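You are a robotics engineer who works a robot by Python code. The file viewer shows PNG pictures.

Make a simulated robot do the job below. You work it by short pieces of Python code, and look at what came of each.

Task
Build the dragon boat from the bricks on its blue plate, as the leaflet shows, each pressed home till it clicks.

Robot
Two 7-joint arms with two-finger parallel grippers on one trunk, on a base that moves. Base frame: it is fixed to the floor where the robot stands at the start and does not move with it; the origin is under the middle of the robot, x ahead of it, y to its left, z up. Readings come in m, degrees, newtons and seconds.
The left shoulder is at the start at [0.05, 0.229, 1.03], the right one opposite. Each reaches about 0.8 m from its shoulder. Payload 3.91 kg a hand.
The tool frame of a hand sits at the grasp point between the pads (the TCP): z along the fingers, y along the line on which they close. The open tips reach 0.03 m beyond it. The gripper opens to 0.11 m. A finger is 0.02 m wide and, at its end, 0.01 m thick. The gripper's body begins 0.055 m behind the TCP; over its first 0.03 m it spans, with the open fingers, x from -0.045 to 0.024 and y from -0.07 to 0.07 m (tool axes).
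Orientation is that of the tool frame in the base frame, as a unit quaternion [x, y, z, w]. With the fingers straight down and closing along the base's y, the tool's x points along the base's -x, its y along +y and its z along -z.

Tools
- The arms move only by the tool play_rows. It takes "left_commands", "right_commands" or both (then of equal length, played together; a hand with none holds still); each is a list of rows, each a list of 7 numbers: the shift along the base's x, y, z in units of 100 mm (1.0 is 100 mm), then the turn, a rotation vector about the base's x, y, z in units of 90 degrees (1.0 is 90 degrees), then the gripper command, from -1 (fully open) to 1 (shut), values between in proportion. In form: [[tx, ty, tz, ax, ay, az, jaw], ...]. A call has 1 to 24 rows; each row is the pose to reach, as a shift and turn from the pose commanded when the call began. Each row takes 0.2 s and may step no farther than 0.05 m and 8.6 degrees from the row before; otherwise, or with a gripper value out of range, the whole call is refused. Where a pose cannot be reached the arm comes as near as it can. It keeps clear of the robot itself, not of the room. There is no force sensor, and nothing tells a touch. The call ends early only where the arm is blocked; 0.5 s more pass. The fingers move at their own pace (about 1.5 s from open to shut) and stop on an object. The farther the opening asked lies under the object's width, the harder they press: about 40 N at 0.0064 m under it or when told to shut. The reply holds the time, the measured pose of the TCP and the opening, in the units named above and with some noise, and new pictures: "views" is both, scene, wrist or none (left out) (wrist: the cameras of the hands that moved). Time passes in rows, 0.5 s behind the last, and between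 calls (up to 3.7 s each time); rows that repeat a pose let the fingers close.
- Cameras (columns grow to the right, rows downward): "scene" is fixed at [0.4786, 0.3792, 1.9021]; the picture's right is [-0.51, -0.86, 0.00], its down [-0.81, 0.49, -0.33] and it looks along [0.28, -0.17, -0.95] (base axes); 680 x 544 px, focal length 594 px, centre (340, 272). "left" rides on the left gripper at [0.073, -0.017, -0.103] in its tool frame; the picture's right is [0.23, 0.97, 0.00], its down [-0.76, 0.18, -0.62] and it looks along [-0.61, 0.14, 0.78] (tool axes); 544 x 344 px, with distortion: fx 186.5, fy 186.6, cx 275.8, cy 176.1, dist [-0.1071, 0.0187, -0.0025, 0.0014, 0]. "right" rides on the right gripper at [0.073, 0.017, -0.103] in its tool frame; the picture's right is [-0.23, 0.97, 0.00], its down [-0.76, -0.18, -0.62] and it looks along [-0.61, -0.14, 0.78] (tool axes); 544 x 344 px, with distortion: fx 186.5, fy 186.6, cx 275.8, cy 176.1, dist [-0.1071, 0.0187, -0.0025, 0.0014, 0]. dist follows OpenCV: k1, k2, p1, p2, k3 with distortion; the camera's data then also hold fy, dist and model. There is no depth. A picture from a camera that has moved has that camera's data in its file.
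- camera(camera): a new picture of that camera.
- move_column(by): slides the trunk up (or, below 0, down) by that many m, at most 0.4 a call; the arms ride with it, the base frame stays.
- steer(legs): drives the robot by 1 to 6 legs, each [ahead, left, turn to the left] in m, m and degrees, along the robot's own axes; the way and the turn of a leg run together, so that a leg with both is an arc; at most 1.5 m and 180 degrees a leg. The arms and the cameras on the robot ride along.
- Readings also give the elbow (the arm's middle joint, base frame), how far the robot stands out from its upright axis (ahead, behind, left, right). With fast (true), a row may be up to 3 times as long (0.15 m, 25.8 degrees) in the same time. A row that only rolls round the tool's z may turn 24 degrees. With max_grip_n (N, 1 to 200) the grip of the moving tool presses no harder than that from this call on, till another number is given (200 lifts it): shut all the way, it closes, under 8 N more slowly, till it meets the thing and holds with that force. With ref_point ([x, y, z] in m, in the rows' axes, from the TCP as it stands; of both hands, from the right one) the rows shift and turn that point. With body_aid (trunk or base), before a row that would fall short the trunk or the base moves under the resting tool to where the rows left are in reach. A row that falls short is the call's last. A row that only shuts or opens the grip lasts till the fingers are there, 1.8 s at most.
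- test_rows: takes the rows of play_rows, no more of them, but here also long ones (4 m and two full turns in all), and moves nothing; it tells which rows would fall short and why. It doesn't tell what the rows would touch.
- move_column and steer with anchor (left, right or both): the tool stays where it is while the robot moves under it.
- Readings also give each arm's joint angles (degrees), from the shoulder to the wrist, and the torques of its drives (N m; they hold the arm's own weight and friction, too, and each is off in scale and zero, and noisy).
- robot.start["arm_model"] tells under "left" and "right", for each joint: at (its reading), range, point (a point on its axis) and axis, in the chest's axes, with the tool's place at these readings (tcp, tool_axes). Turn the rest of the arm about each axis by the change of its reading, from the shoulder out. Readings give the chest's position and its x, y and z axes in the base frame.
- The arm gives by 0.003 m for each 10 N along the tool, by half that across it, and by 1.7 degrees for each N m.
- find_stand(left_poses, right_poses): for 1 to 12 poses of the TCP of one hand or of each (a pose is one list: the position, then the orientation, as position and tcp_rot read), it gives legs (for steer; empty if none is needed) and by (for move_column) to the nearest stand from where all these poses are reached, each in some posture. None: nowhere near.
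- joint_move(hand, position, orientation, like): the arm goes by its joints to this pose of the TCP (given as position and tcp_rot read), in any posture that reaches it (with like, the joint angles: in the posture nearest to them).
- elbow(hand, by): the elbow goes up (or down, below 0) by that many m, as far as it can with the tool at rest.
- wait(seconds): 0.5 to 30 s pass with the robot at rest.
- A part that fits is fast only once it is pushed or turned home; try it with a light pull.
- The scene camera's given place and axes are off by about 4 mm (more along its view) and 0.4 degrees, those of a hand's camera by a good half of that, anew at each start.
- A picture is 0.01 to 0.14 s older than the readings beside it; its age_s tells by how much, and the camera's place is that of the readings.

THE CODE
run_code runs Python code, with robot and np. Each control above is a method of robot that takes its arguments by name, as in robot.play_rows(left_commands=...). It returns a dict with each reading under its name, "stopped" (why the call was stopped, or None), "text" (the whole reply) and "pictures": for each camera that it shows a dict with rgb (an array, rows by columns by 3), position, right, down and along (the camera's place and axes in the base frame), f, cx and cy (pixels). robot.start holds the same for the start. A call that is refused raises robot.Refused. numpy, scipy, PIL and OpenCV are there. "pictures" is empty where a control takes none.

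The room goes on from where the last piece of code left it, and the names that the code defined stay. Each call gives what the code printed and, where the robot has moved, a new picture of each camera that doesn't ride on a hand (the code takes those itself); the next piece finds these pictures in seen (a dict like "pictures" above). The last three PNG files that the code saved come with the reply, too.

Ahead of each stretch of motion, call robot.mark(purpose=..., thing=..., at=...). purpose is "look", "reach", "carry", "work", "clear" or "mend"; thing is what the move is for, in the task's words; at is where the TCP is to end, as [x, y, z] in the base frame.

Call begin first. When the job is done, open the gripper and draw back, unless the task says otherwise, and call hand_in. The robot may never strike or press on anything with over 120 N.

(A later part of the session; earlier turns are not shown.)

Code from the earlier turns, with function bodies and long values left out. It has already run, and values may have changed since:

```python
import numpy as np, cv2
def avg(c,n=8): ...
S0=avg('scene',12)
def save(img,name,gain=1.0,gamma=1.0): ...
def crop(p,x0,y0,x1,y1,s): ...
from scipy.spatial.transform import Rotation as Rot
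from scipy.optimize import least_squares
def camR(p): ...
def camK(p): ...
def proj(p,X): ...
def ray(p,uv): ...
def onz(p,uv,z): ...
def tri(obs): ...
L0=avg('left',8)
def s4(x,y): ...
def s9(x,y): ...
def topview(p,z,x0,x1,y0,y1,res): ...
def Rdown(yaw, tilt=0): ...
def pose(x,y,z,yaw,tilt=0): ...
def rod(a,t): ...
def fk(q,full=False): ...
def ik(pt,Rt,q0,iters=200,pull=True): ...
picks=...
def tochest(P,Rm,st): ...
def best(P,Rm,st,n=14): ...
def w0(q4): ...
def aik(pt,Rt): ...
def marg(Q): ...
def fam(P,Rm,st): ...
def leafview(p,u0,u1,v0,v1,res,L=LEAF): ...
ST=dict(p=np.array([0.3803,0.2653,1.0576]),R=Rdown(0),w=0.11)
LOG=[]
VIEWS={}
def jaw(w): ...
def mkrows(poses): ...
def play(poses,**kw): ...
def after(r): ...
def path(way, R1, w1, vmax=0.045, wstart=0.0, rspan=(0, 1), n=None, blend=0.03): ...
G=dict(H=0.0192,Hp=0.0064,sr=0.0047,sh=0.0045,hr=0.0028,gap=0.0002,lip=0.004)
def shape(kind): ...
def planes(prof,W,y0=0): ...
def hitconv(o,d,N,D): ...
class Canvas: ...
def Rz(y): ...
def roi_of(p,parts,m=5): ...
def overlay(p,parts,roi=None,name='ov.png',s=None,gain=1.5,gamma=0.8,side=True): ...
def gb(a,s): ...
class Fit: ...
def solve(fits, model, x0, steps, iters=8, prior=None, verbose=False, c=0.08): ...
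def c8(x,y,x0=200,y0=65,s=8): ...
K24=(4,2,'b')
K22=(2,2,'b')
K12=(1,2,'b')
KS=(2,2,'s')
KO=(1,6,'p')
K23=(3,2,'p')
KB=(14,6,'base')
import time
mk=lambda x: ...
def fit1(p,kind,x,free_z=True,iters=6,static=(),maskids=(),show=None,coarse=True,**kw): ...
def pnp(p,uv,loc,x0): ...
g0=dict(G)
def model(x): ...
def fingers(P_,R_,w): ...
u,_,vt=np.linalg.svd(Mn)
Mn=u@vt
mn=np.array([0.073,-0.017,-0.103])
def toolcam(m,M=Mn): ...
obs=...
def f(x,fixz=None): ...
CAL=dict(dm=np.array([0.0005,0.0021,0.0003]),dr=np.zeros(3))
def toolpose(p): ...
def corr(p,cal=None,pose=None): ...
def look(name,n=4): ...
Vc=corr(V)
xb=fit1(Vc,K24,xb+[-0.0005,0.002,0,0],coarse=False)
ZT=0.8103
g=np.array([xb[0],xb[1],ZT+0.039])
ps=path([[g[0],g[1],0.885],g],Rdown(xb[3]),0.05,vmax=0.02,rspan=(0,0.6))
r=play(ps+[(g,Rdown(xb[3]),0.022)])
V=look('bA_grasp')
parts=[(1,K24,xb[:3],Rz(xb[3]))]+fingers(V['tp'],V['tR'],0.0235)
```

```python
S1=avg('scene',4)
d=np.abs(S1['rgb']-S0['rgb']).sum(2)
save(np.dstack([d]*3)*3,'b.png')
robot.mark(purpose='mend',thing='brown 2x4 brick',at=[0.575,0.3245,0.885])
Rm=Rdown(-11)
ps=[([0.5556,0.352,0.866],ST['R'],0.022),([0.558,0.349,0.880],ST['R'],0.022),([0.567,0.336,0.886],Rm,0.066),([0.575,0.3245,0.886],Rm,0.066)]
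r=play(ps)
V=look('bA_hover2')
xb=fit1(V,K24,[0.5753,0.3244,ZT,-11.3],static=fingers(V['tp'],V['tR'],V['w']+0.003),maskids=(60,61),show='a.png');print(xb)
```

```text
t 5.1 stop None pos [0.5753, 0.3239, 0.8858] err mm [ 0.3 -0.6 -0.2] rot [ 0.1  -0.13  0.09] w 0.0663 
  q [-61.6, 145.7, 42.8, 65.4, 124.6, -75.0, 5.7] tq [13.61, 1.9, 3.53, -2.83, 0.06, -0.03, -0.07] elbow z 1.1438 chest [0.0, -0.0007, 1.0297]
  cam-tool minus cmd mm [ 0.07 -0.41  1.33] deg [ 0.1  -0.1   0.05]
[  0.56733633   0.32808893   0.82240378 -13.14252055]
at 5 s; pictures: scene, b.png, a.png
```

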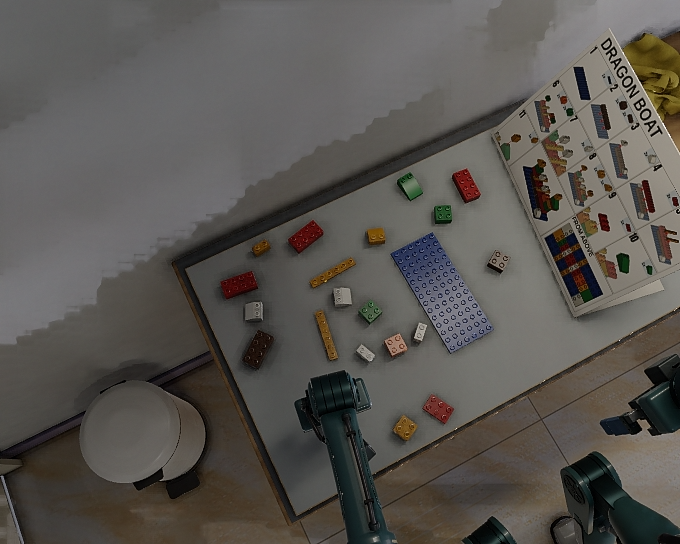

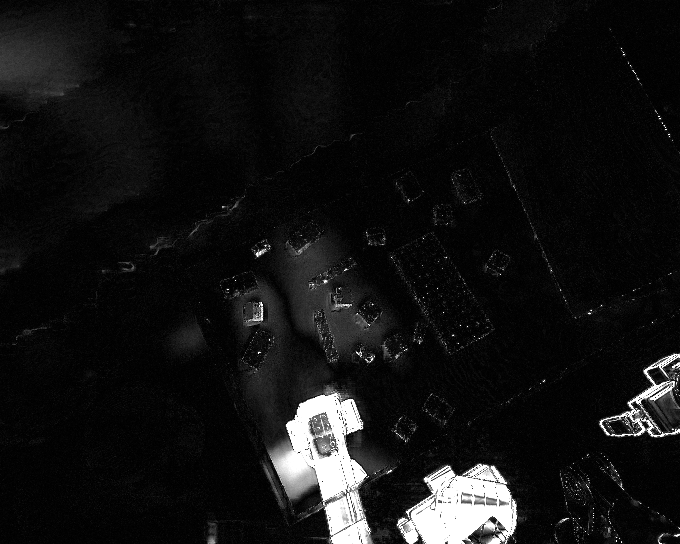

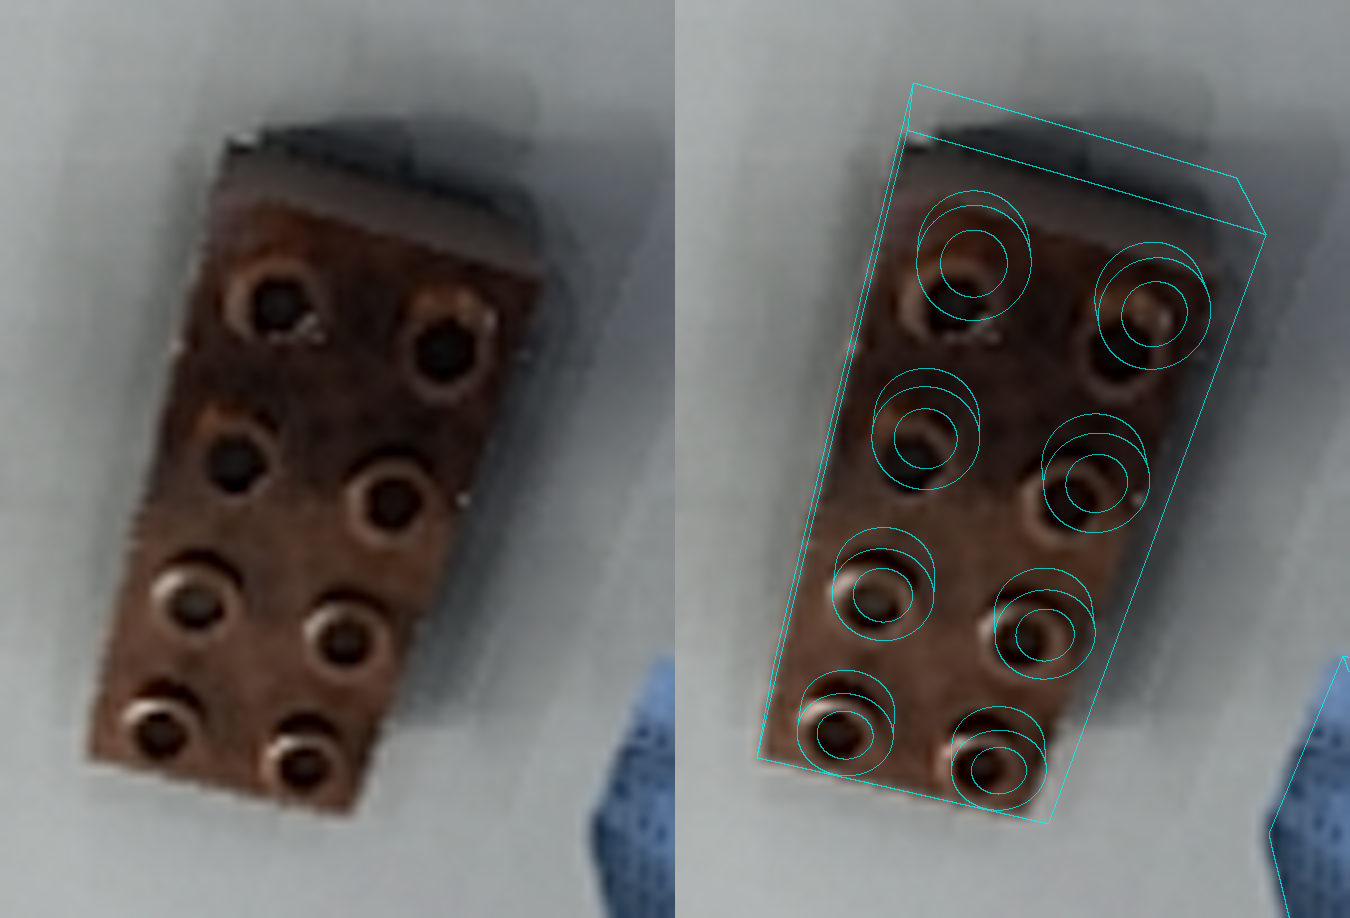

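```python
from scipy.ndimage import map_coordinates
def studscore(p,kind,xs,studs=None):
    # xs: N x 4 candidates
    prof,W,h,st=shape(kind);st=np.array(studs if studs is not None else st)
    a=np.arange(8)*np.pi/4
    off=np.r_[[[0,0]],0.0014*np.c_[np.cos(a[::2]),np.sin(a[::2])],0.0038*np.c_[np.cos(a),np.sin(a)]]
    loc=(st[:,None]+off[None]).reshape(-1,2)
    c,s=np.cos(np.radians(xs[:,3:4])),np.sin(np.radians(xs[:,3:4]))
    X=np.stack([xs[:,0:1]+c*loc[:,0]-s*loc[:,1],xs[:,1:2]+s*loc[:,0]+c*loc[:,1],xs[:,2:3]+h+G['sh']+0*loc[:,0]],-1)
    uv=proj(p,X.reshape(-1,3));I=np.log(np.asarray(p['rgb'],float).max(2)+12)
    v=map_coordinates(I,[uv[:,1],uv[:,0]],order=1,mode='nearest').reshape(len(xs),len(st),-1)
    ring=v[...,5:];sc=0.5*ring.mean(-1)+0.5*ring.min(-1)-v[...,:5].mean(-1)
    return sc.mean(1)
def search(p,kind,x,rng_=0.012,yr=8,studs=None,step=0.001):
    x=np.array(x,float)
    for R_,st,Y,ys in[(rng_,step,yr,2),(0.001,0.00025,2,0.5)]:
        g=np.arange(-R_,R_+1e-9,st);yy=np.arange(-Y,Y+1e-9,ys) if yr else np.array([0.])
        D=np.stack(np.meshgrid(g,g,[0.],yy,indexing='ij'),-1).reshape(-1,4)
        sc=studscore(p,kind,x+D,studs);x=x+D[sc.argmax()]
    return x,sc.max()
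def FG(p): return fingers(p['tp'],p['tR'],p['w']+0.003)
def locate(p,kind,x,rng_=0.014,show='a.png',free_z=False,yr=8):
    x,sc=search(p,kind,x,rng_,yr)
    x1=fit1(p,kind,x,free_z=free_z,static=FG(p),maskids=(60,61),coarse=False,show=show,iters=5)
    print('  search',np.round(x,4),'score',round(sc,2),'fit',np.round(x1,4));return x1
xb=locate(V,K24,[0.5753,0.3244,ZT,-11.3],free_z=True)
```

```text
search [  0.5753   0.3266   0.8103 -13.3   ] score 0.75 fit [  0.5747   0.3268   0.811  -13.3454]
at 5 s; pictures: a.png
```

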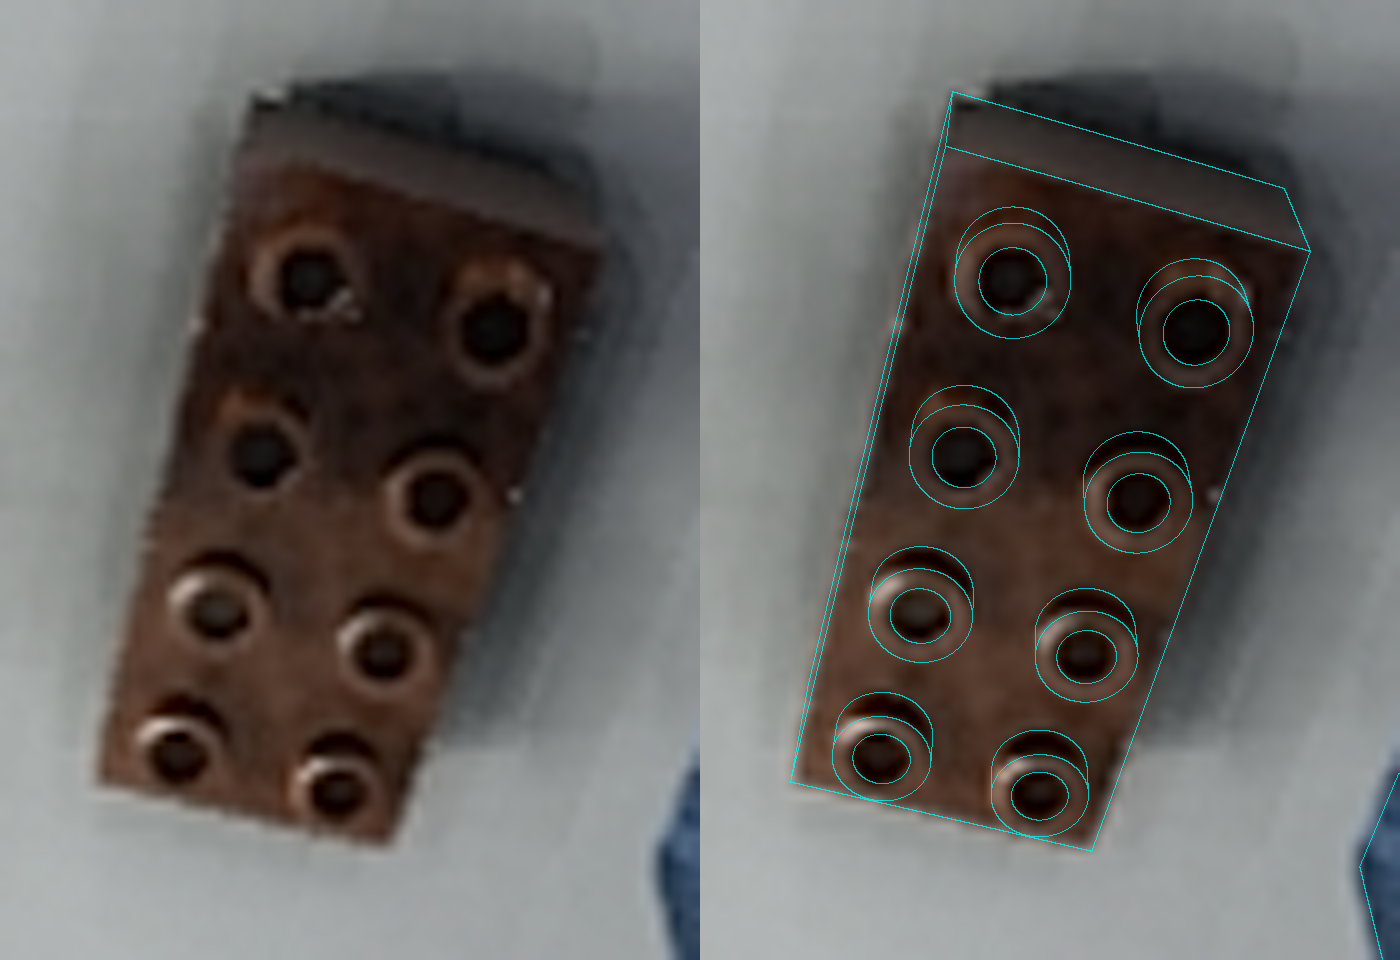

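```python
def zerr(): return (LOG[-1]['pos'][2]+toolpose(dict(position=LOG[-1]['cp'],right=LOG[-1]['cR'][0],down=LOG[-1]['cR'][1],along=LOG[-1]['cR'][2]))[0][2])/2-ST['p'][2]
g=np.array([xb[0],xb[1],ZT+0.039])
robot.mark(purpose='reach',thing='brown 2x4 brick',at=g.tolist())
r=play(path([g],Rdown(xb[3]),0.066,vmax=0.016,rspan=(0,0.6)))
V=look('bA_low')
if zerr()<0.003:
    x,sc=search(V,K24,xb,0.004,2);print(x,sc)
    if sc>0.3:
        r=play([(g,ST['R'],0.022)])
        V=look('bA_grasp')
overlay(V,[(1,K24,np.array([xb[0],xb[1],ZT]),Rz(xb[3]))],roi=[210,80,340,200],name='a.png')
```

```text
t 6.2 stop None pos [0.5742, 0.3267, 0.8487] err mm [-0.5 -0.1 -0.6] rot [-0.1   0.13  0.02] w 0.0663 
  q [-65.5, 145.3, 42.6, 65.8, 123.4, -71.0, 3.4] tq [14.8, 1.62, 3.54, -2.03, -0.03, -0.09, -0.03] elbow z 1.1261 chest [0.0, -0.0007, 1.0297]
  cam-tool minus cmd mm [ 1.01 -0.36 -1.31] deg [-0.06  0.01 -0.13]
[  0.57522989   0.32601843   0.8110009  -13.34543596] 0.8788046829171732
t 7.1 stop None pos [0.574, 0.3267, 0.8489] err mm [-0.7 -0.1 -0.4] rot [-0.1   0.13  0.02] w 0.0303 
  q [-65.5, 145.3, 42.6, 65.9, 123.3, -71.0, 3.5] tq [14.31, 1.24, 3.59, -2.55, 0.03, -0.13, -0.05] elbow z 1.1219 chest [0.0, -0.0007, 1.0297]
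  cam-tool minus cmd mm [ 0.85 -0.34 -1.08] deg [-0.05 -0.01 -0.14]
at 7 s; pictures: scene, a.png
```

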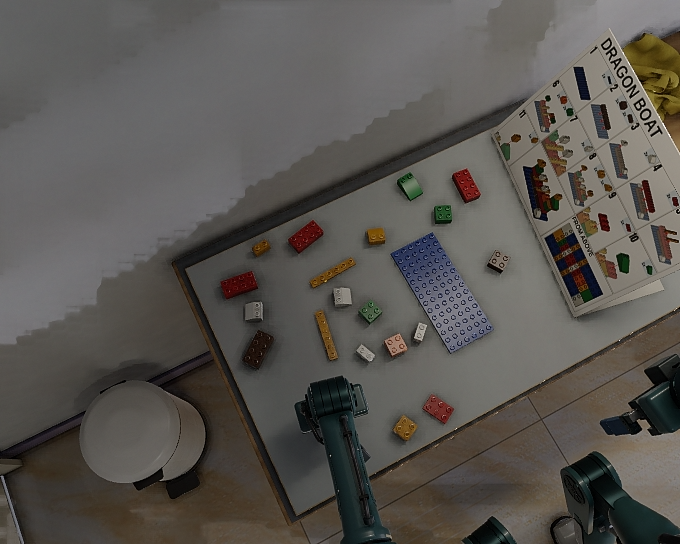

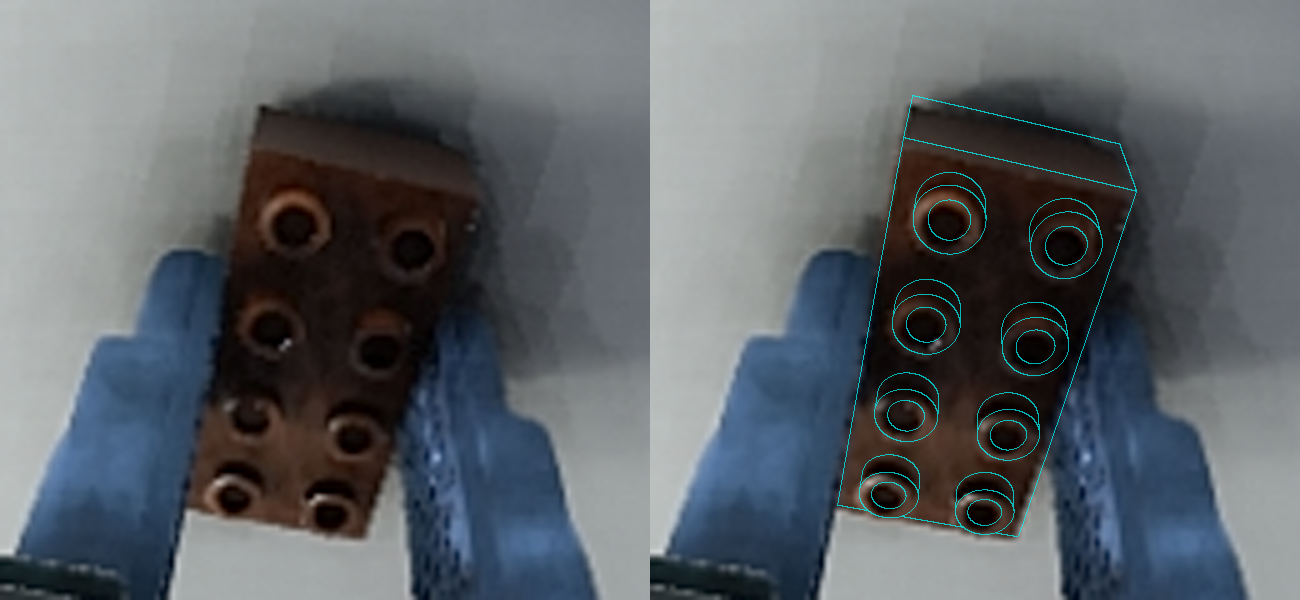

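```python
for nm in['bA_low','bA_grasp']:
    p=VIEWS[nm];x=locate(p,K24,xb,0.003,show=None,free_z=True,yr=2);print(nm,'in tool',np.round(p['tR'].T@(x[:3]-p['tp'])*1000,2))
def edge(y): return 0.4404-0.008+0.0669*(y-0.14)
def standx(y,h,clr=0.015):
    xs=[]
    for a in(60,180,300):
        c,s=0.225*np.cos(np.radians(a+h)),0.225*np.sin(np.radians(a+h));xs.append(edge(y+s)-0.085-clr-c)
    return min(xs)
main={k:v for k,v in picks.items() if k not in('brownA','y22','red23')}
alts={'brown22':[28,-62],'orange':[-3,-93,87],'greenA':[10,-80,100],'greenB':[-30,60],'redC':[-97,83],'redB':[-81,99],'oarB':[-100,80],'w12B':[-75,105]}
res=[]
for h in(-70,-78,-85,-92):
  for y in(0.2,0.24,0.28,0.32):
    for tz in(0.03,0.07,0.11):
        st=(standx(y,h),y,h,tz);m={}
        for k,(px,py,yaw) in main.items():
            m[k]=max(fam([px-0.003,py-0.004,0.85],Rdown(a).as_matrix(),st)[0] for a in alts.get(k,[yaw]))
        m['head']=fam([0.59,0.035,0.96],Rdown(-3).as_matrix(),st)[0]
        res.append((min(m.values()),np.round(st,3).tolist(),sorted(m.items(),key=lambda a:a[1])[:5]))
for a in sorted(res,key=lambda a:-a[0])[:10]: print(a)
```

```text
search [  0.5752   0.326    0.811  -13.3454] score 0.88 fit [  0.5757   0.3261   0.8101 -13.2601]
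bA_low in tool [-0.07 -0.28 37.94]
  search [  0.5752   0.326    0.811  -13.3454] score 0.75 fit [  0.5756   0.3262   0.8104 -13.4919]
bA_grasp in tool [-0.1  -0.23 37.87]
(5, [0.14, 0.24, -92.0, 0.11], [('brownB', 5), ('near', 5), ('redA', 7), ('head', 8), ('orange', 9)])
(3, [0.126, 0.2, -85.0, 0.07], [('w12B', 3), ('near', 3), ('orange', 5), ('brownB', 6), ('oarB', 7)])
(3, [0.138, 0.2, -92.0, 0.11], [('brownB', 3), ('near', 3), ('head', 4), ('oarB', 8), ('w12B', 8)])
(3, [0.143, 0.28, -92.0, 0.07], [('redA', 3), ('w12B', 3), ('brownB', 4), ('oarB', 6), ('orange', 7)])
(2, [0.126, 0.2, -85.0, 0.11], [('redA', 2), ('near', 6), ('head', 8), ('brownB', 10), ('orange', 11)])
(2, [0.14, 0.24, -92.0, 0.07], [('brownB', 2), ('w12B', 2), ('oarB', 3), ('orange', 3), ('near', 3)])
(1, [0.118, 0.2, -78.0, 0.03], [('w12B', 1), ('redA', 3), ('oarB', 3), ('brownB', 6), ('near', 6)])
(0, [0.129, 0.24, -85.0, 0.07], [('redA', 0), ('w12B', 5), ('brownB', 7), ('near', 7), ('oarB', 8)])
(0, [0.138, 0.2, -92.0, 0.07], [('w12B', 0), ('near', 0), ('brownB', 2), ('orange', 2), ('oarB', 3)])
(-2, [0.118, 0.2, -78.0, 0.07], [('redA', -2), ('gcurve', 3), ('w12B', 7), ('near', 7), ('brownB', 10)])
at 7 s; pictures: none, as the robot has not moved
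```

```python
def evalst(st,items):
    m={}
    for k,(px,py,pz,yaws) in items.items():
        m[k]=max(min(fam([px,py,pz+dz],Rdown(a).as_matrix(),st)[0] for dz in(0,0.06)) for a in yaws)
    return m
it={k:(v[0]-0.003,v[1]-0.005,0.85,alts.get(k,[v[2],v[2]+180])) for k,v in picks.items()}
it['head']=(0.59,0.035,0.92,[-3]);it['near']=(0.575,0.07,0.855,[-3]);it['far']=(0.77,0.0,0.855,[-3]);it['tail']=(0.76,0.03,0.9,[-3])
def opt(keys,hs,ys,tzs,backs=(0,),n=6):
    res=[]
    for h in hs:
      for y in ys:
        for tz in tzs:
          for b in backs:
            st=(standx(y,h)-b,y,h,tz);m=evalst(st,{k:it[k] for k in keys})
            res.append((min(m.values()),np.round(st,3).tolist(),sorted(m.items(),key=lambda a:a[1])[:5]))
    for a in sorted(res,key=lambda a:-a[0])[:n]: print(a)
    print()
k1=['brown22','brownB','wsA','wsB','redA','redB','redC','oarA','oarB','orange','greenA','greenB','w12A','w12B','near','far']
opt(k1,(-45,-52,-60,-68,-76),(0.02,0.06,0.1,0.14,0.18),(0.03,0.08,0.13))
opt(['y22','red23','yslope','head','tail'],(-60,-75,-90),(0.1,0.2,0.3,0.4),(0.08,0.16,0.24),(0,0.05,0.1))
opt(['gcurve','y12','head'],(-60,-75,-90),(0.1,0.15,0.2,0.25,0.3),(0.03,0.08,0.16))
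```

```text
(3, [0.102, 0.06, -60.0, 0.03], [('redA', 3), ('near', 6), ('w12B', 11), ('w12A', 14), ('orange', 15)])
(3, [0.105, 0.1, -68.0, 0.03], [('w12B', 3), ('near', 4), ('brownB', 8), ('redA', 8), ('oarB', 8)])
(2, [0.109, 0.1, -76.0, 0.13], [('redA', 2), ('near', 2), ('orange', 5), ('w12B', 5), ('oarB', 9)])
(1, [0.115, 0.18, -76.0, 0.03], [('w12B', 1), ('brownB', 2), ('redA', 4), ('oarB', 4), ('near', 5)])
(0, [0.102, 0.06, -68.0, 0.03], [('w12B', 0), ('near', 3), ('orange', 4), ('oarB', 5), ('brownB', 9)])
(0, [0.105, 0.1, -68.0, 0.08], [('redA', 0), ('w12B', 2), ('near', 4), ('oarB', 7), ('orange', 10)])

(2, [0.034, 0.2, -90.0, 0.16], [('red23', 2), ('y22', 5), ('yslope', 15), ('head', 18), ('tail', 35)])
(-1, [0.015, 0.2, -75.0, 0.08], [('y22', -1), ('yslope', -1), ('red23', 2), ('head', 33), ('tail', 36)])
(-1, [0.027, 0.1, -90.0, 0.16], [('y22', -1), ('head', 2), ('red23', 4), ('tail', 24), ('yslope', 25)])
(-5, [0.108, 0.1, -75.0, 0.24], [('y22', -5), ('red23', 0), ('head', 10), ('yslope', 12), ('tail', 40)])
(-5, [0.058, 0.1, -75.0, 0.24], [('yslope', -5), ('y22', 7), ('red23', 7), ('head', 20), ('tail', 45)])
(-5, [0.084, 0.2, -90.0, 0.24], [('y22', -5), ('red23', 3), ('yslope', 14), ('head', 18), ('tail', 36)])

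(15, [0.141, 0.3, -90.0, 0.03], [('gcurve', 15), ('head', 17), ('y12', 24)])
(11, [0.137, 0.25, -90.0, 0.03], [('head', 11), ('y12', 21), ('gcurve', 36)])
(10, [0.112, 0.15, -75.0, 0.03], [('head', 10), ('gcurve', 17), ('y12', 25)])
(10, [0.137, 0.25, -90.0, 0.08], [('head', 10), ('y12', 24), ('gcurve', 31)])
(7, [0.108, 0.1, -75.0, 0.03], [('head', 7), ('y12', 10), ('gcurve', 36)])
(6, [0.112, 0.15, -75.0, 0.08], [('gcurve', 6), ('head', 9), ('y12', 23)])
at 7 s; pictures: none, as the robot has not moved
```

```python
for y in(0.1,0.13,0.16): print(y,evalst((standx(y,-60)+0.005,y,-60,0),{k:it[k] for k in k1}))
BASE=np.array([0.0005,0.0004,0.0])
def after_base(r):
    global BASE
    b=np.array(r['robot x, y, heading']);dR=Rot.from_euler('z',b[2]-BASE[2],degrees=True)
    ST['p']=dR.apply(ST['p']-[BASE[0],BASE[1],0])+[b[0],b[1],0];ST['R']=dR*ST['R'];BASE=b
    print('base',b);after(r)
def drive(x,y,h,anchor=None):
    global BASE
    th=np.radians(h-BASE[2]);d=Rz(-BASE[2]-np.degrees(th)/2)@[x-BASE[0],y-BASE[1],0]
    if abs(th)>1e-6: d=d*(th/2)/np.sin(th/2)
    kw=dict(anchor=anchor) if anchor else {}
    r=robot.steer(legs=[[float(d[0]),float(d[1]),float(h-BASE[2])]],**kw)
    if anchor: BASE=np.array(r['robot x, y, heading']);print('base',BASE);after(r)
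    else: after_base(r)
    return r
def test(poses):
    t=robot.test_rows(left_commands=mkrows(poses));return t['text']
st=(0.11,0.13,-60)
tgt=np.array([0.62,0.03,0.93]);pc=Rz(60)@(tgt-[st[0],st[1],0]);print(pc)
ps=path([[ST['p'][0],ST['p'][1],0.90],pc],Rdown(57),0.022,rspan=(0.1,1),blend=0.05);print(len(ps),test(ps))
```

```text
0.1 {'brown22': 21, 'brownB': 16, 'wsA': 27, 'wsB': 27, 'redA': 1, 'redB': 33, 'redC': 32, 'oarA': 32, 'oarB': 18, 'orange': 13, 'greenA': 26, 'greenB': 18, 'w12A': 13, 'w12B': 15, 'near': 7, 'far': 32}
0.13 {'brown22': 17, 'brownB': 17, 'wsA': 29, 'wsB': 27, 'redA': -4, 'redB': 33, 'redC': 33, 'oarA': 33, 'oarB': 20, 'orange': 13, 'greenA': 28, 'greenB': 13, 'w12A': 14, 'w12B': 16, 'near': 9, 'far': 28}
0.16 {'brown22': 13, 'brownB': 18, 'wsA': 31, 'wsB': 28, 'redA': -99, 'redB': 32, 'redC': 33, 'oarA': 33, 'oarB': 23, 'orange': 13, 'greenA': 30, 'greenB': 9, 'w12A': 16, 'w12B': 15, 'near': 12, 'far': 23}
[0.34160254 0.39167296 0.93      ]
12 every row is in reach
at 7 s; pictures: scene
```

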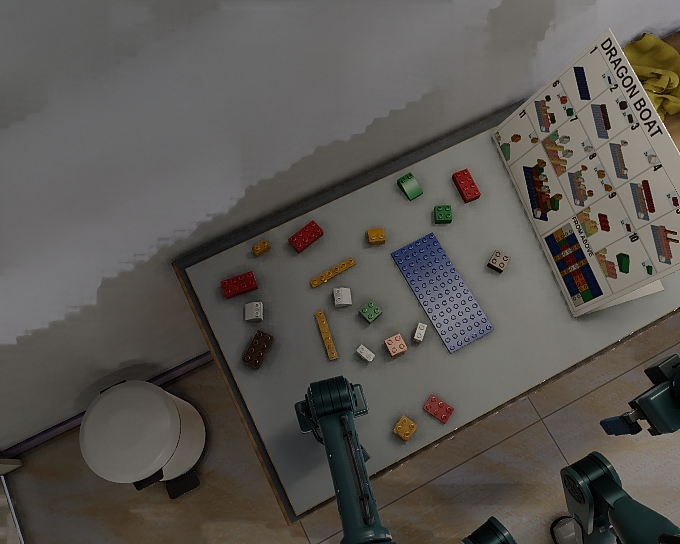

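```python
robot.mark(purpose='carry',thing='brown 2x4 brick',at=tgt.tolist())
r=play(ps)
V=look('bA_up')
r=drive(0.11,0.13,-60)
print(r['text'])
V=look('bA_over')
save(crop(V,0,0,544,344,2.5),'left.png',1.3,0.9)
```

```text
t 10.2 stop None pos [0.3422, 0.3911, 0.9304] err mm [ 0.6 -0.6  0.4] rot [ 0.16 -0.05  0.13] w 0.0303 
  q [-1.0, 109.4, 6.9, 118.7, 109.7, -85.8, 86.5] tq [5.69, 8.74, 4.74, -0.82, 0.08, -0.01, -0.05] elbow z 1.135 chest [-0.0001, -0.0006, 1.0297]
  cam-tool minus cmd mm [ 1.95 -1.4  -0.89] deg [0.17 0.   0.19]
base [  0.1112   0.1314 -59.5   ]
t 13.3 stop None pos [0.6194, 0.0327, 0.9304] err mm [-2.1 -3.4  0.4] rot [ 0.11 -0.12 -0.02] w 0.0303 
  q [-0.9, 109.4, 6.9, 118.7, 109.7, -85.8, 86.4] tq [5.96, 8.2, 4.38, -0.93, 0.03, -0.08, -0.03] elbow z 1.1357 chest [0.1082, 0.13, 1.0306]
time_s: 13.3
left_position: [0.6194, 0.0327, 0.9304]
left_tcp_rot: [0.022, 1.0, 0.001, 0.001]
left_grip_width: 0.0303
left_joint angles: [-0.9, 109.4, 6.9, 118.7, 109.7, -85.8, 86.4]
left_joint torques: [5.96, 8.2, 4.38, -0.93, 0.03, -0.08, -0.03]
left_elbow: [0.5923, 0.3323, 1.1357]
right_position: [0.256, -0.1903, 1.1049]
right_tcp_rot: [0.498, 0.867, 0.001, 0.001]
right_grip_width: 0.1098
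right_joint angles: [113.9, 16.8, -67.9, 93.8, -62.5, 115.2, -92.1]
right_joint torques: [12.33, -0.22, 4.42, -1.8, 0.01, 0.0, -0.06]
right_elbow: [0.0126, -0.3004, 1.1596]
trunk travel left (down, up): [-0.25, 0.253]
robot x, y, heading: [0.1112, 0.1314, -59.5]
stands out: [0.402, 0.295, 0.591, 0.366]
chest position: [0.1082, 0.13, 1.0306]
chest axes: [[0.5055, -0.8628, -0.0001], [0.8628, 0.5055, 0.0001], [0.0, -0.0002, 1.0]]
  cam-tool minus cmd mm [-1.66 -3.   -0.59] deg [ 0.08 -0.07  0.03]
at 13 s; pictures: scene, left.png
```

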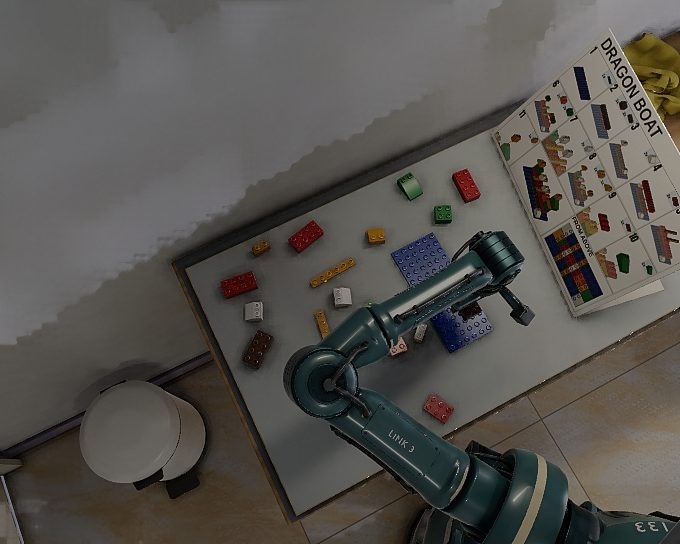

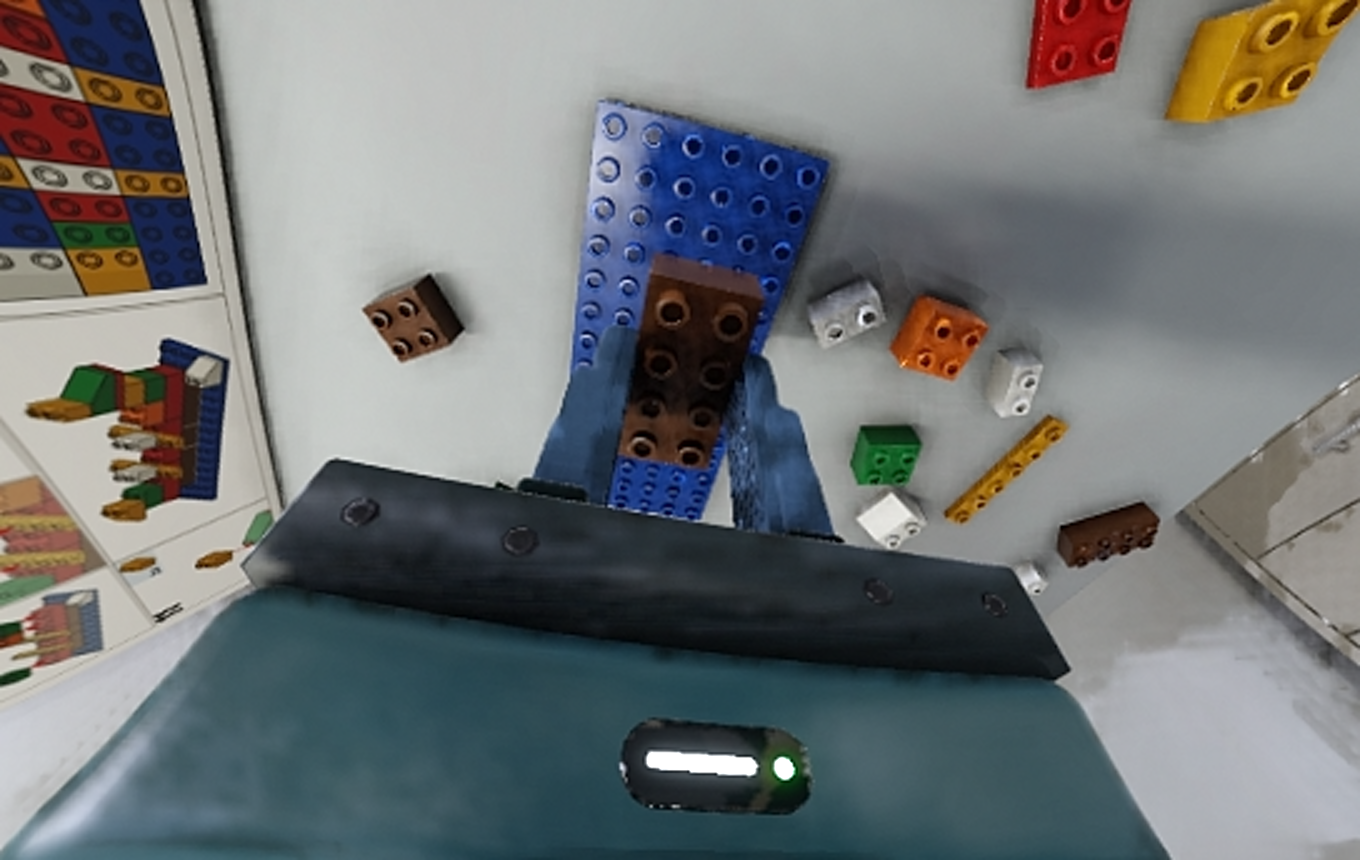

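```python
ST['p']=np.array([0.6196,0.0329,0.930]);ST['R']=Rdown(-2.6)
V['cmd']=(ST['p'].copy(),ST['R'])
save(leafview(V,0.08,0.34,0.0,0.1,0.00018),'leaf.png',1.4,0.8)
FLIP=np.diag([-1.,1,-1])
def held_parts(p,kind,h,pid=1):
    # h: x,y,z in tool frame of the part's origin, then turn about tool x,y,z (deg); h[6] = base yaw of the part relative to the hand
    R=p['tR']@Rot.from_rotvec(h[3:6],degrees=True).as_matrix()@FLIP@Rz(h[6])
    return [(pid,kind,p['tp']+p['tR']@h[:3],R)]
def fit_held(p,kind,h,free=(0,1,2,5),static=(),iters=5,prior=None):
    h=np.array(h,float);free=list(free)
    def mk(x):
        hh=h.copy();hh[free]=x;return held_parts(p,kind,hh)
    st=np.array([2.5e-4,2.5e-4,5e-4,1,1,.6])[free]
    F=Fit(p,roi_of(p,mk(h[free])),list(static)+FG(p),(60,61))
    pr=None if prior is None else (h[free].copy(),np.array(prior)[free])
    h[free]=solve([F],lambda x:[(mk(x),p)],h[free],st,iters=iters,prior=pr);return h
def c25(x,y): return c8(x,y,0,0,2.5)
hb=G['Hp']+G['sh']
pl,e=pnp(V,np.array([c25(614,126),c25(807,176),c25(595,278),c25(770,286),c25(692,146),c25(711,234)]),[[-.104,-.04,hb],[-.104,.04,hb],[-.04,-.04,hb],[-.056,.04,hb],[-.104,-.008,hb],[-.072,.008,hb]],[0.67,0.03,0.81,-3]);print(pl,e)
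h0=np.array([-0.0001,-0.0002,0.0379,0,0,0,0])
h=fit_held(V,K24,h0);print('held',np.round(h*[1e3,1e3,1e3,1,1,1,1],2))
hp=held_parts(V,K24,h,pid=2)
pl=fit1(V,KB,pl,static=FG(V)+hp,maskids=(60,61,2),coarse=False,iters=5);print('plate',pl,solve.sd)
overlay(V,[(1,KB,pl[:3],Rz(pl[3]))]+hp,roi=[215,30,345,215],s=5,name='a.png')
```

```text
[ 0.66897321  0.02963483  0.80774153 -2.51943482] 0.6587838562127217
held [-0.54 -0.1  38.5   0.    0.   -0.07  0.  ]
plate [ 0.66875845  0.02982251  0.81024969 -2.56894896] [4.02087601e-05 4.22448448e-05 1.53252342e-04 3.54684118e-02]
at 13 s; pictures: leaf.png, a.png
```

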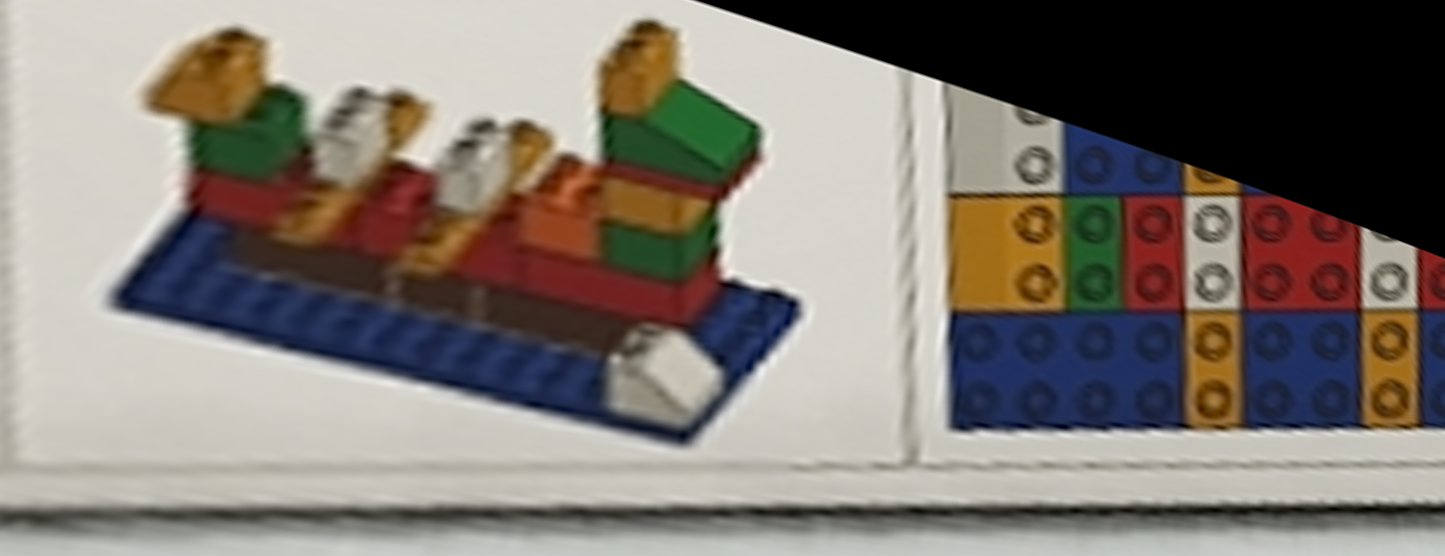

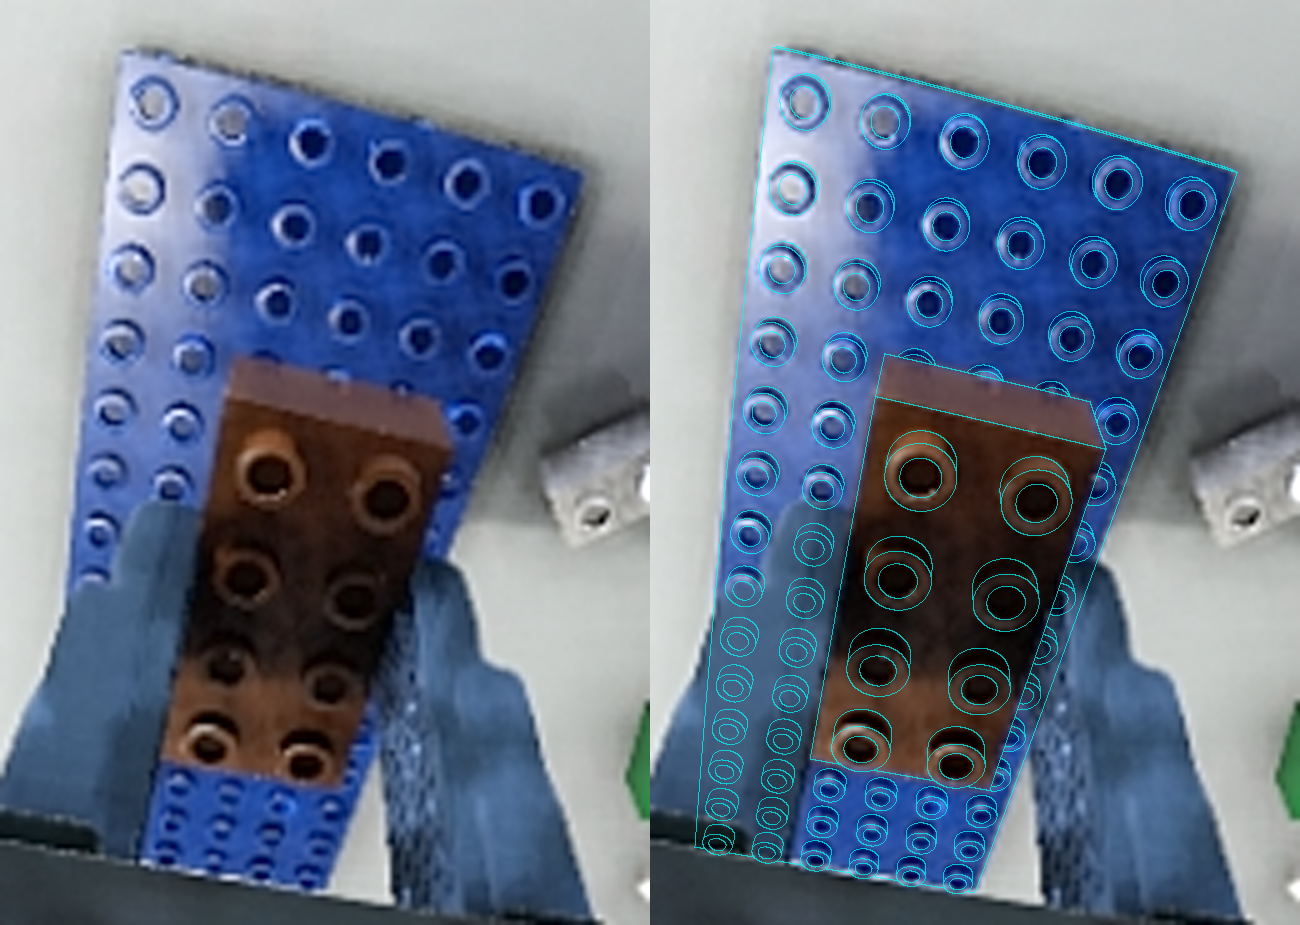

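```python
def fingers(P_,R_,w):
    out=[]
    for i,s in enumerate((-1,1)):
        out.append((60+i,('prism',[(-0.0105,-0.06),(0.0105,-0.06),(0.0105,0.03),(-0.0105,0.03)],0.0105),P_+R_@[0,s*(w/2+0.0052),0],R_))
        out.append((60+i,('prism',[(-0.012,-0.06),(0.012,-0.06),(0.012,0.006),(-0.012,0.006)],0.016),P_+R_@[0,s*(w/2+0.009),0],R_))
    return out
KC=(3,2,'s')
H,Hp=G['H'],G['Hp']
PLAN={'brownA':(K24,-48,0,0,0),'brown22':(K22,0,0,0,0),'brownB':(K24,48,0,0,0),
 'wsB':(KS,96,-32,0,0),'wsA':(KS,-96,32,0,180),
 'redN':(K24,-64,0,H,0),'redM':(K24,0,0,H,0),'redF':(K24,64,0,H,0),
 'oarF':(KO,40,0,2*H,0),'oarN':(KO,-8,0,2*H,0),
 'greenF':(K22,80,0,2*H,0),'orange':(K22,-48,0,2*H,0),'greenN':(K22,-80,0,2*H,0),
 'w12F':(K12,40,0,2*H+Hp,0),'w12N':(K12,-8,0,2*H+Hp,0),
 'y22':(K22,-80,0,3*H,0),'yslope':(KS,96,0,3*H,0),'red23':(K23,-88,0,4*H,0),'gslope':(KC,-88,0,4*H+Hp,180),'y12':(K12,-72,0,5*H+Hp,0)}
IDS={k:i+3 for i,k in enumerate(PLAN)}
BUILT=[]
def plR(pl): return (Rot.from_rotvec([pl[4],pl[5],0],degrees=True).as_matrix() if len(pl)>4 else np.eye(3))@Rz(pl[3])
def slot(pl,name):
    k,x,y,z,yaw=PLAN[name];R=plR(pl)
    return (IDS[name],k,np.array(pl[:3])+R@[x/1000,y/1000,z+G['Hp']],R@Rz(yaw))
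def boat(pl,names=None): return [(1,KB,np.array(pl[:3]),plR(pl))]+[slot(pl,n) for n in(BUILT if names is None else names)]
def fit_boat(p,pl,held=(),free=(0,1,2,3),iters=4,names=None,prior=None):
    pl=np.array(pl,float);free=list(free)
    def mk(x):
        q=pl.copy();q[free]=x;return boat(q,names)
    st=np.array([3e-4,3e-4,5e-4,.25,.4,.4])[free]
    F=Fit(p,roi_of(p,mk(pl[free])),list(held)+FG(p),(60,61,2))
    pr=None if prior is None else (pl[free].copy(),np.array(prior)[free])
    pl[free]=solve([F],lambda x:[(mk(x),p)],pl[free],st,iters=iters,prior=pr);return pl
t0=time.time()
p6=fit_boat(V,np.r_[pl,0,0],hp,free=range(6));print(np.round(p6,5),solve.sd,time.time()-t0)
h6=fit_held(V,K24,h,free=range(6));print(np.round(h6*[1e3,1e3,1e3,1,1,1,1],2),solve.sd)
PL=pl.copy()
def aim(p,pl,name,h,dz):
    # commanded pose that puts the held part dz above its seat, from what picture p shows
    s=slot(pl,name);hp=held_parts(p,PLAN[name][0],h)[0]
    D=s[3]@hp[3].T;dyaw=np.degrees(np.arctan2(D[1,0]-D[0,1],D[0,0]+D[1,1]))
    c0,R0=p['cmd'];off=hp[2]-p['tp']
    d=s[2]+[0,0,dz]-Rz(dyaw)@off-p['tp']
    return c0+d,Rot.from_euler('z',dyaw,degrees=True)*R0,d,dyaw
g,Rg,d,dy=aim(V,PL,'brownA',h,G['sh']+0.005);print(g,d,dy)
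robot.mark(purpose='carry',thing='brown 2x4 brick',at=g.tolist())
r=play(path([g],Rg,0.022,vmax=0.025))
V=look('bA_pre')
```

```text
[ 0.66861  0.03003  0.80997 -2.41777  0.70941  0.7117 ] [4.71140129e-05 4.98775592e-05 1.54229215e-04 3.28060469e-02
 1.85489958e-01 1.03490963e-01] 10.354383945465088
[-0.86  0.14 38.78 -0.58 -0.47 -0.12  0.  ] [1.03712279e-04 1.04590868e-04 1.35498717e-04 2.77224595e-01
 1.48265423e-01 8.34031016e-02]
[0.62002912 0.03186723 0.86534161] [ 0.00042912 -0.00103277 -0.06465839] -0.16813782025052634
t 14.5 stop None pos [0.6203, 0.0303, 0.8641] err mm [ 0.3 -1.6 -1.2] rot [ 0.11 -0.12  0.25] w 0.0303 
  q [-7.9, 106.0, 3.4, 120.8, 101.3, -78.0, 88.4] tq [6.24, 8.13, 4.4, -0.33, 0.1, -0.15, -0.04] elbow z 1.1122 chest [0.1084, 0.1302, 1.0306]
  cam-tool minus cmd mm [ 0.74 -0.4  -1.3 ] deg [-0.02 -0.11  0.27]
at 14 s; pictures: scene
```

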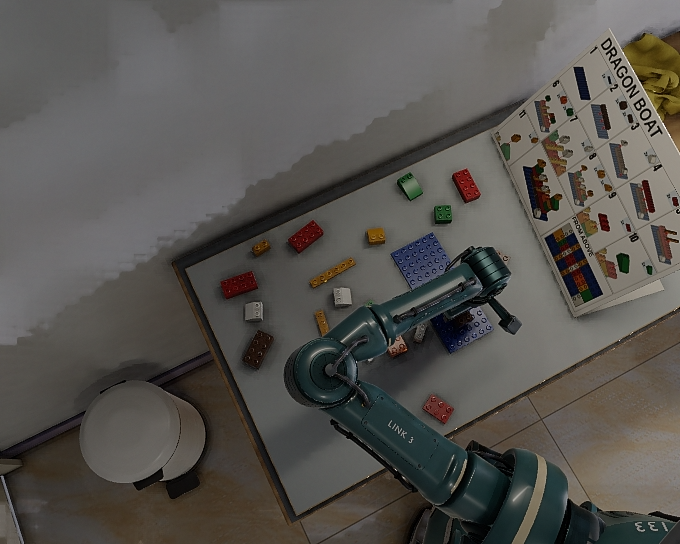

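```python
h=fit_held(V,K24,h,static=boat(PL));print('held',np.round(h*[1e3,1e3,1e3,1,1,1,1],2))
hp=held_parts(V,K24,h,pid=2)
pl=fit_boat(V,PL,hp);print('plate',pl)
p6=fit_boat(V,np.r_[pl,0,0],hp,free=range(6));print(np.round(p6,5))
h6=fit_held(V,K24,h,free=range(6),static=boat(pl));print(np.round(h6*[1e3,1e3,1e3,1,1,1,1],2))
g,Rg,d,dy=aim(V,pl,'brownA',h,0);print(g,d*1000,dy)
overlay(V,boat(pl)+hp+FG(V),roi=[200,0,370,215],s=4,name='a.png')
```

```text
held [-0.36 -0.2  38.16  0.    0.   -0.27  0.  ]
plate [ 0.66875146  0.02905434  0.81002506 -2.42771951]
[ 0.66865  0.02916  0.80978 -2.33215  0.34438  0.42069]
[-0.54 -0.1  38.15 -0.27 -0.6  -0.27  0.  ]
[0.61963031 0.0317212  0.8558923 ] [-0.39880517 -0.14602566 -9.4493097 ] -0.20156915807350115
at 14 s; pictures: a.png
```

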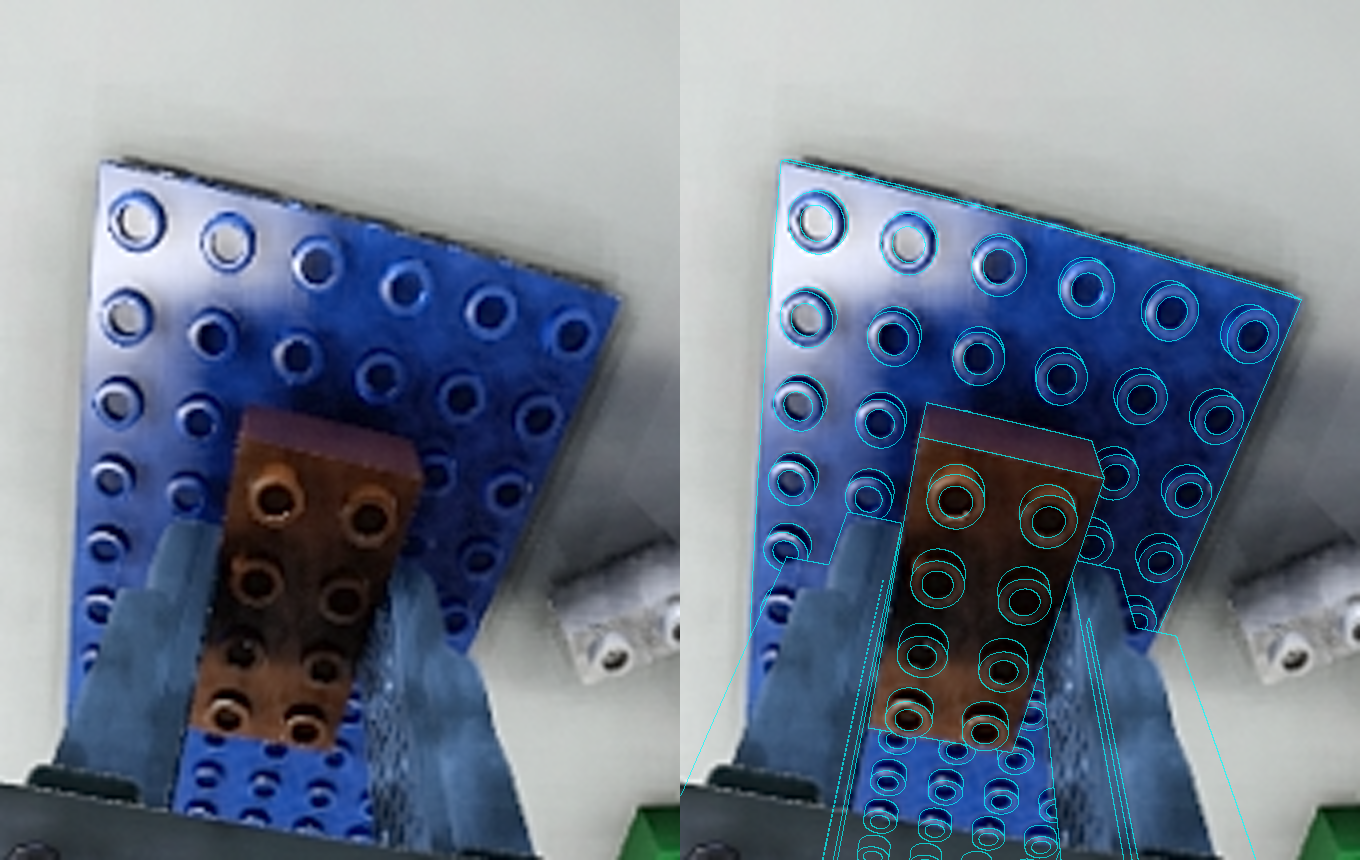

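```python
def gapcheck(name,h,tag,show=True):
    global PL
    V=look(tag);k=PLAN[name][0]
    h=fit_held(V,k,h,static=boat(PL),iters=4);hp=held_parts(V,k,h,pid=2)
    pl=fit_boat(V,PL,hp,iters=3)
    g,Rg,d,dy=aim(V,pl,name,h,0)
    print('  held',np.round(h*[1e3,1e3,1e3,1,1,1,1],2),'plate',np.round(pl,4),'to seat mm',np.round(d*1000,2),round(dy,2))
    if show: overlay(V,boat(pl)+hp,roi=[205,50,365,215],s=4,name='a.png')
    return V,h,pl,d
SEAT=g.copy()
robot.mark(purpose='work',thing='brown 2x4 brick',at=g.tolist())
r=play([(g+[0,0,0.006],Rg,0.022),(g+[0,0,0.003],Rg,0.022),(g,Rg,0.022),(g-[0,0,0.003],Rg,0.022)])
V,h,pl,d=gapcheck('brownA',h,'bA_p1')
```

```text
t 15.6 stop None pos [0.6208, 0.0313, 0.8574] err mm [ 1.2 -0.4  4.5] rot [-0.01 -0.57  0.11] w 0.0303 
  q [-9.4, 105.9, 3.6, 121.0, 100.1, -76.8, 88.5] tq [2.01, 6.15, 1.74, 0.92, 0.41, 0.5, -0.09] elbow z 1.1141 chest [0.1077, 0.1313, 1.0299]
  cam-tool minus cmd mm [ 0.34 -0.6   4.58] deg [-0.   -0.44  0.03]
  held [-0.32 -0.19 38.15  0.    0.   -0.26  0.  ] plate [ 0.6681  0.0288  0.8104 -2.6478] to seat mm [-0.47  0.14 -2.51] 0.04
at 16 s; pictures: scene, a.png
```

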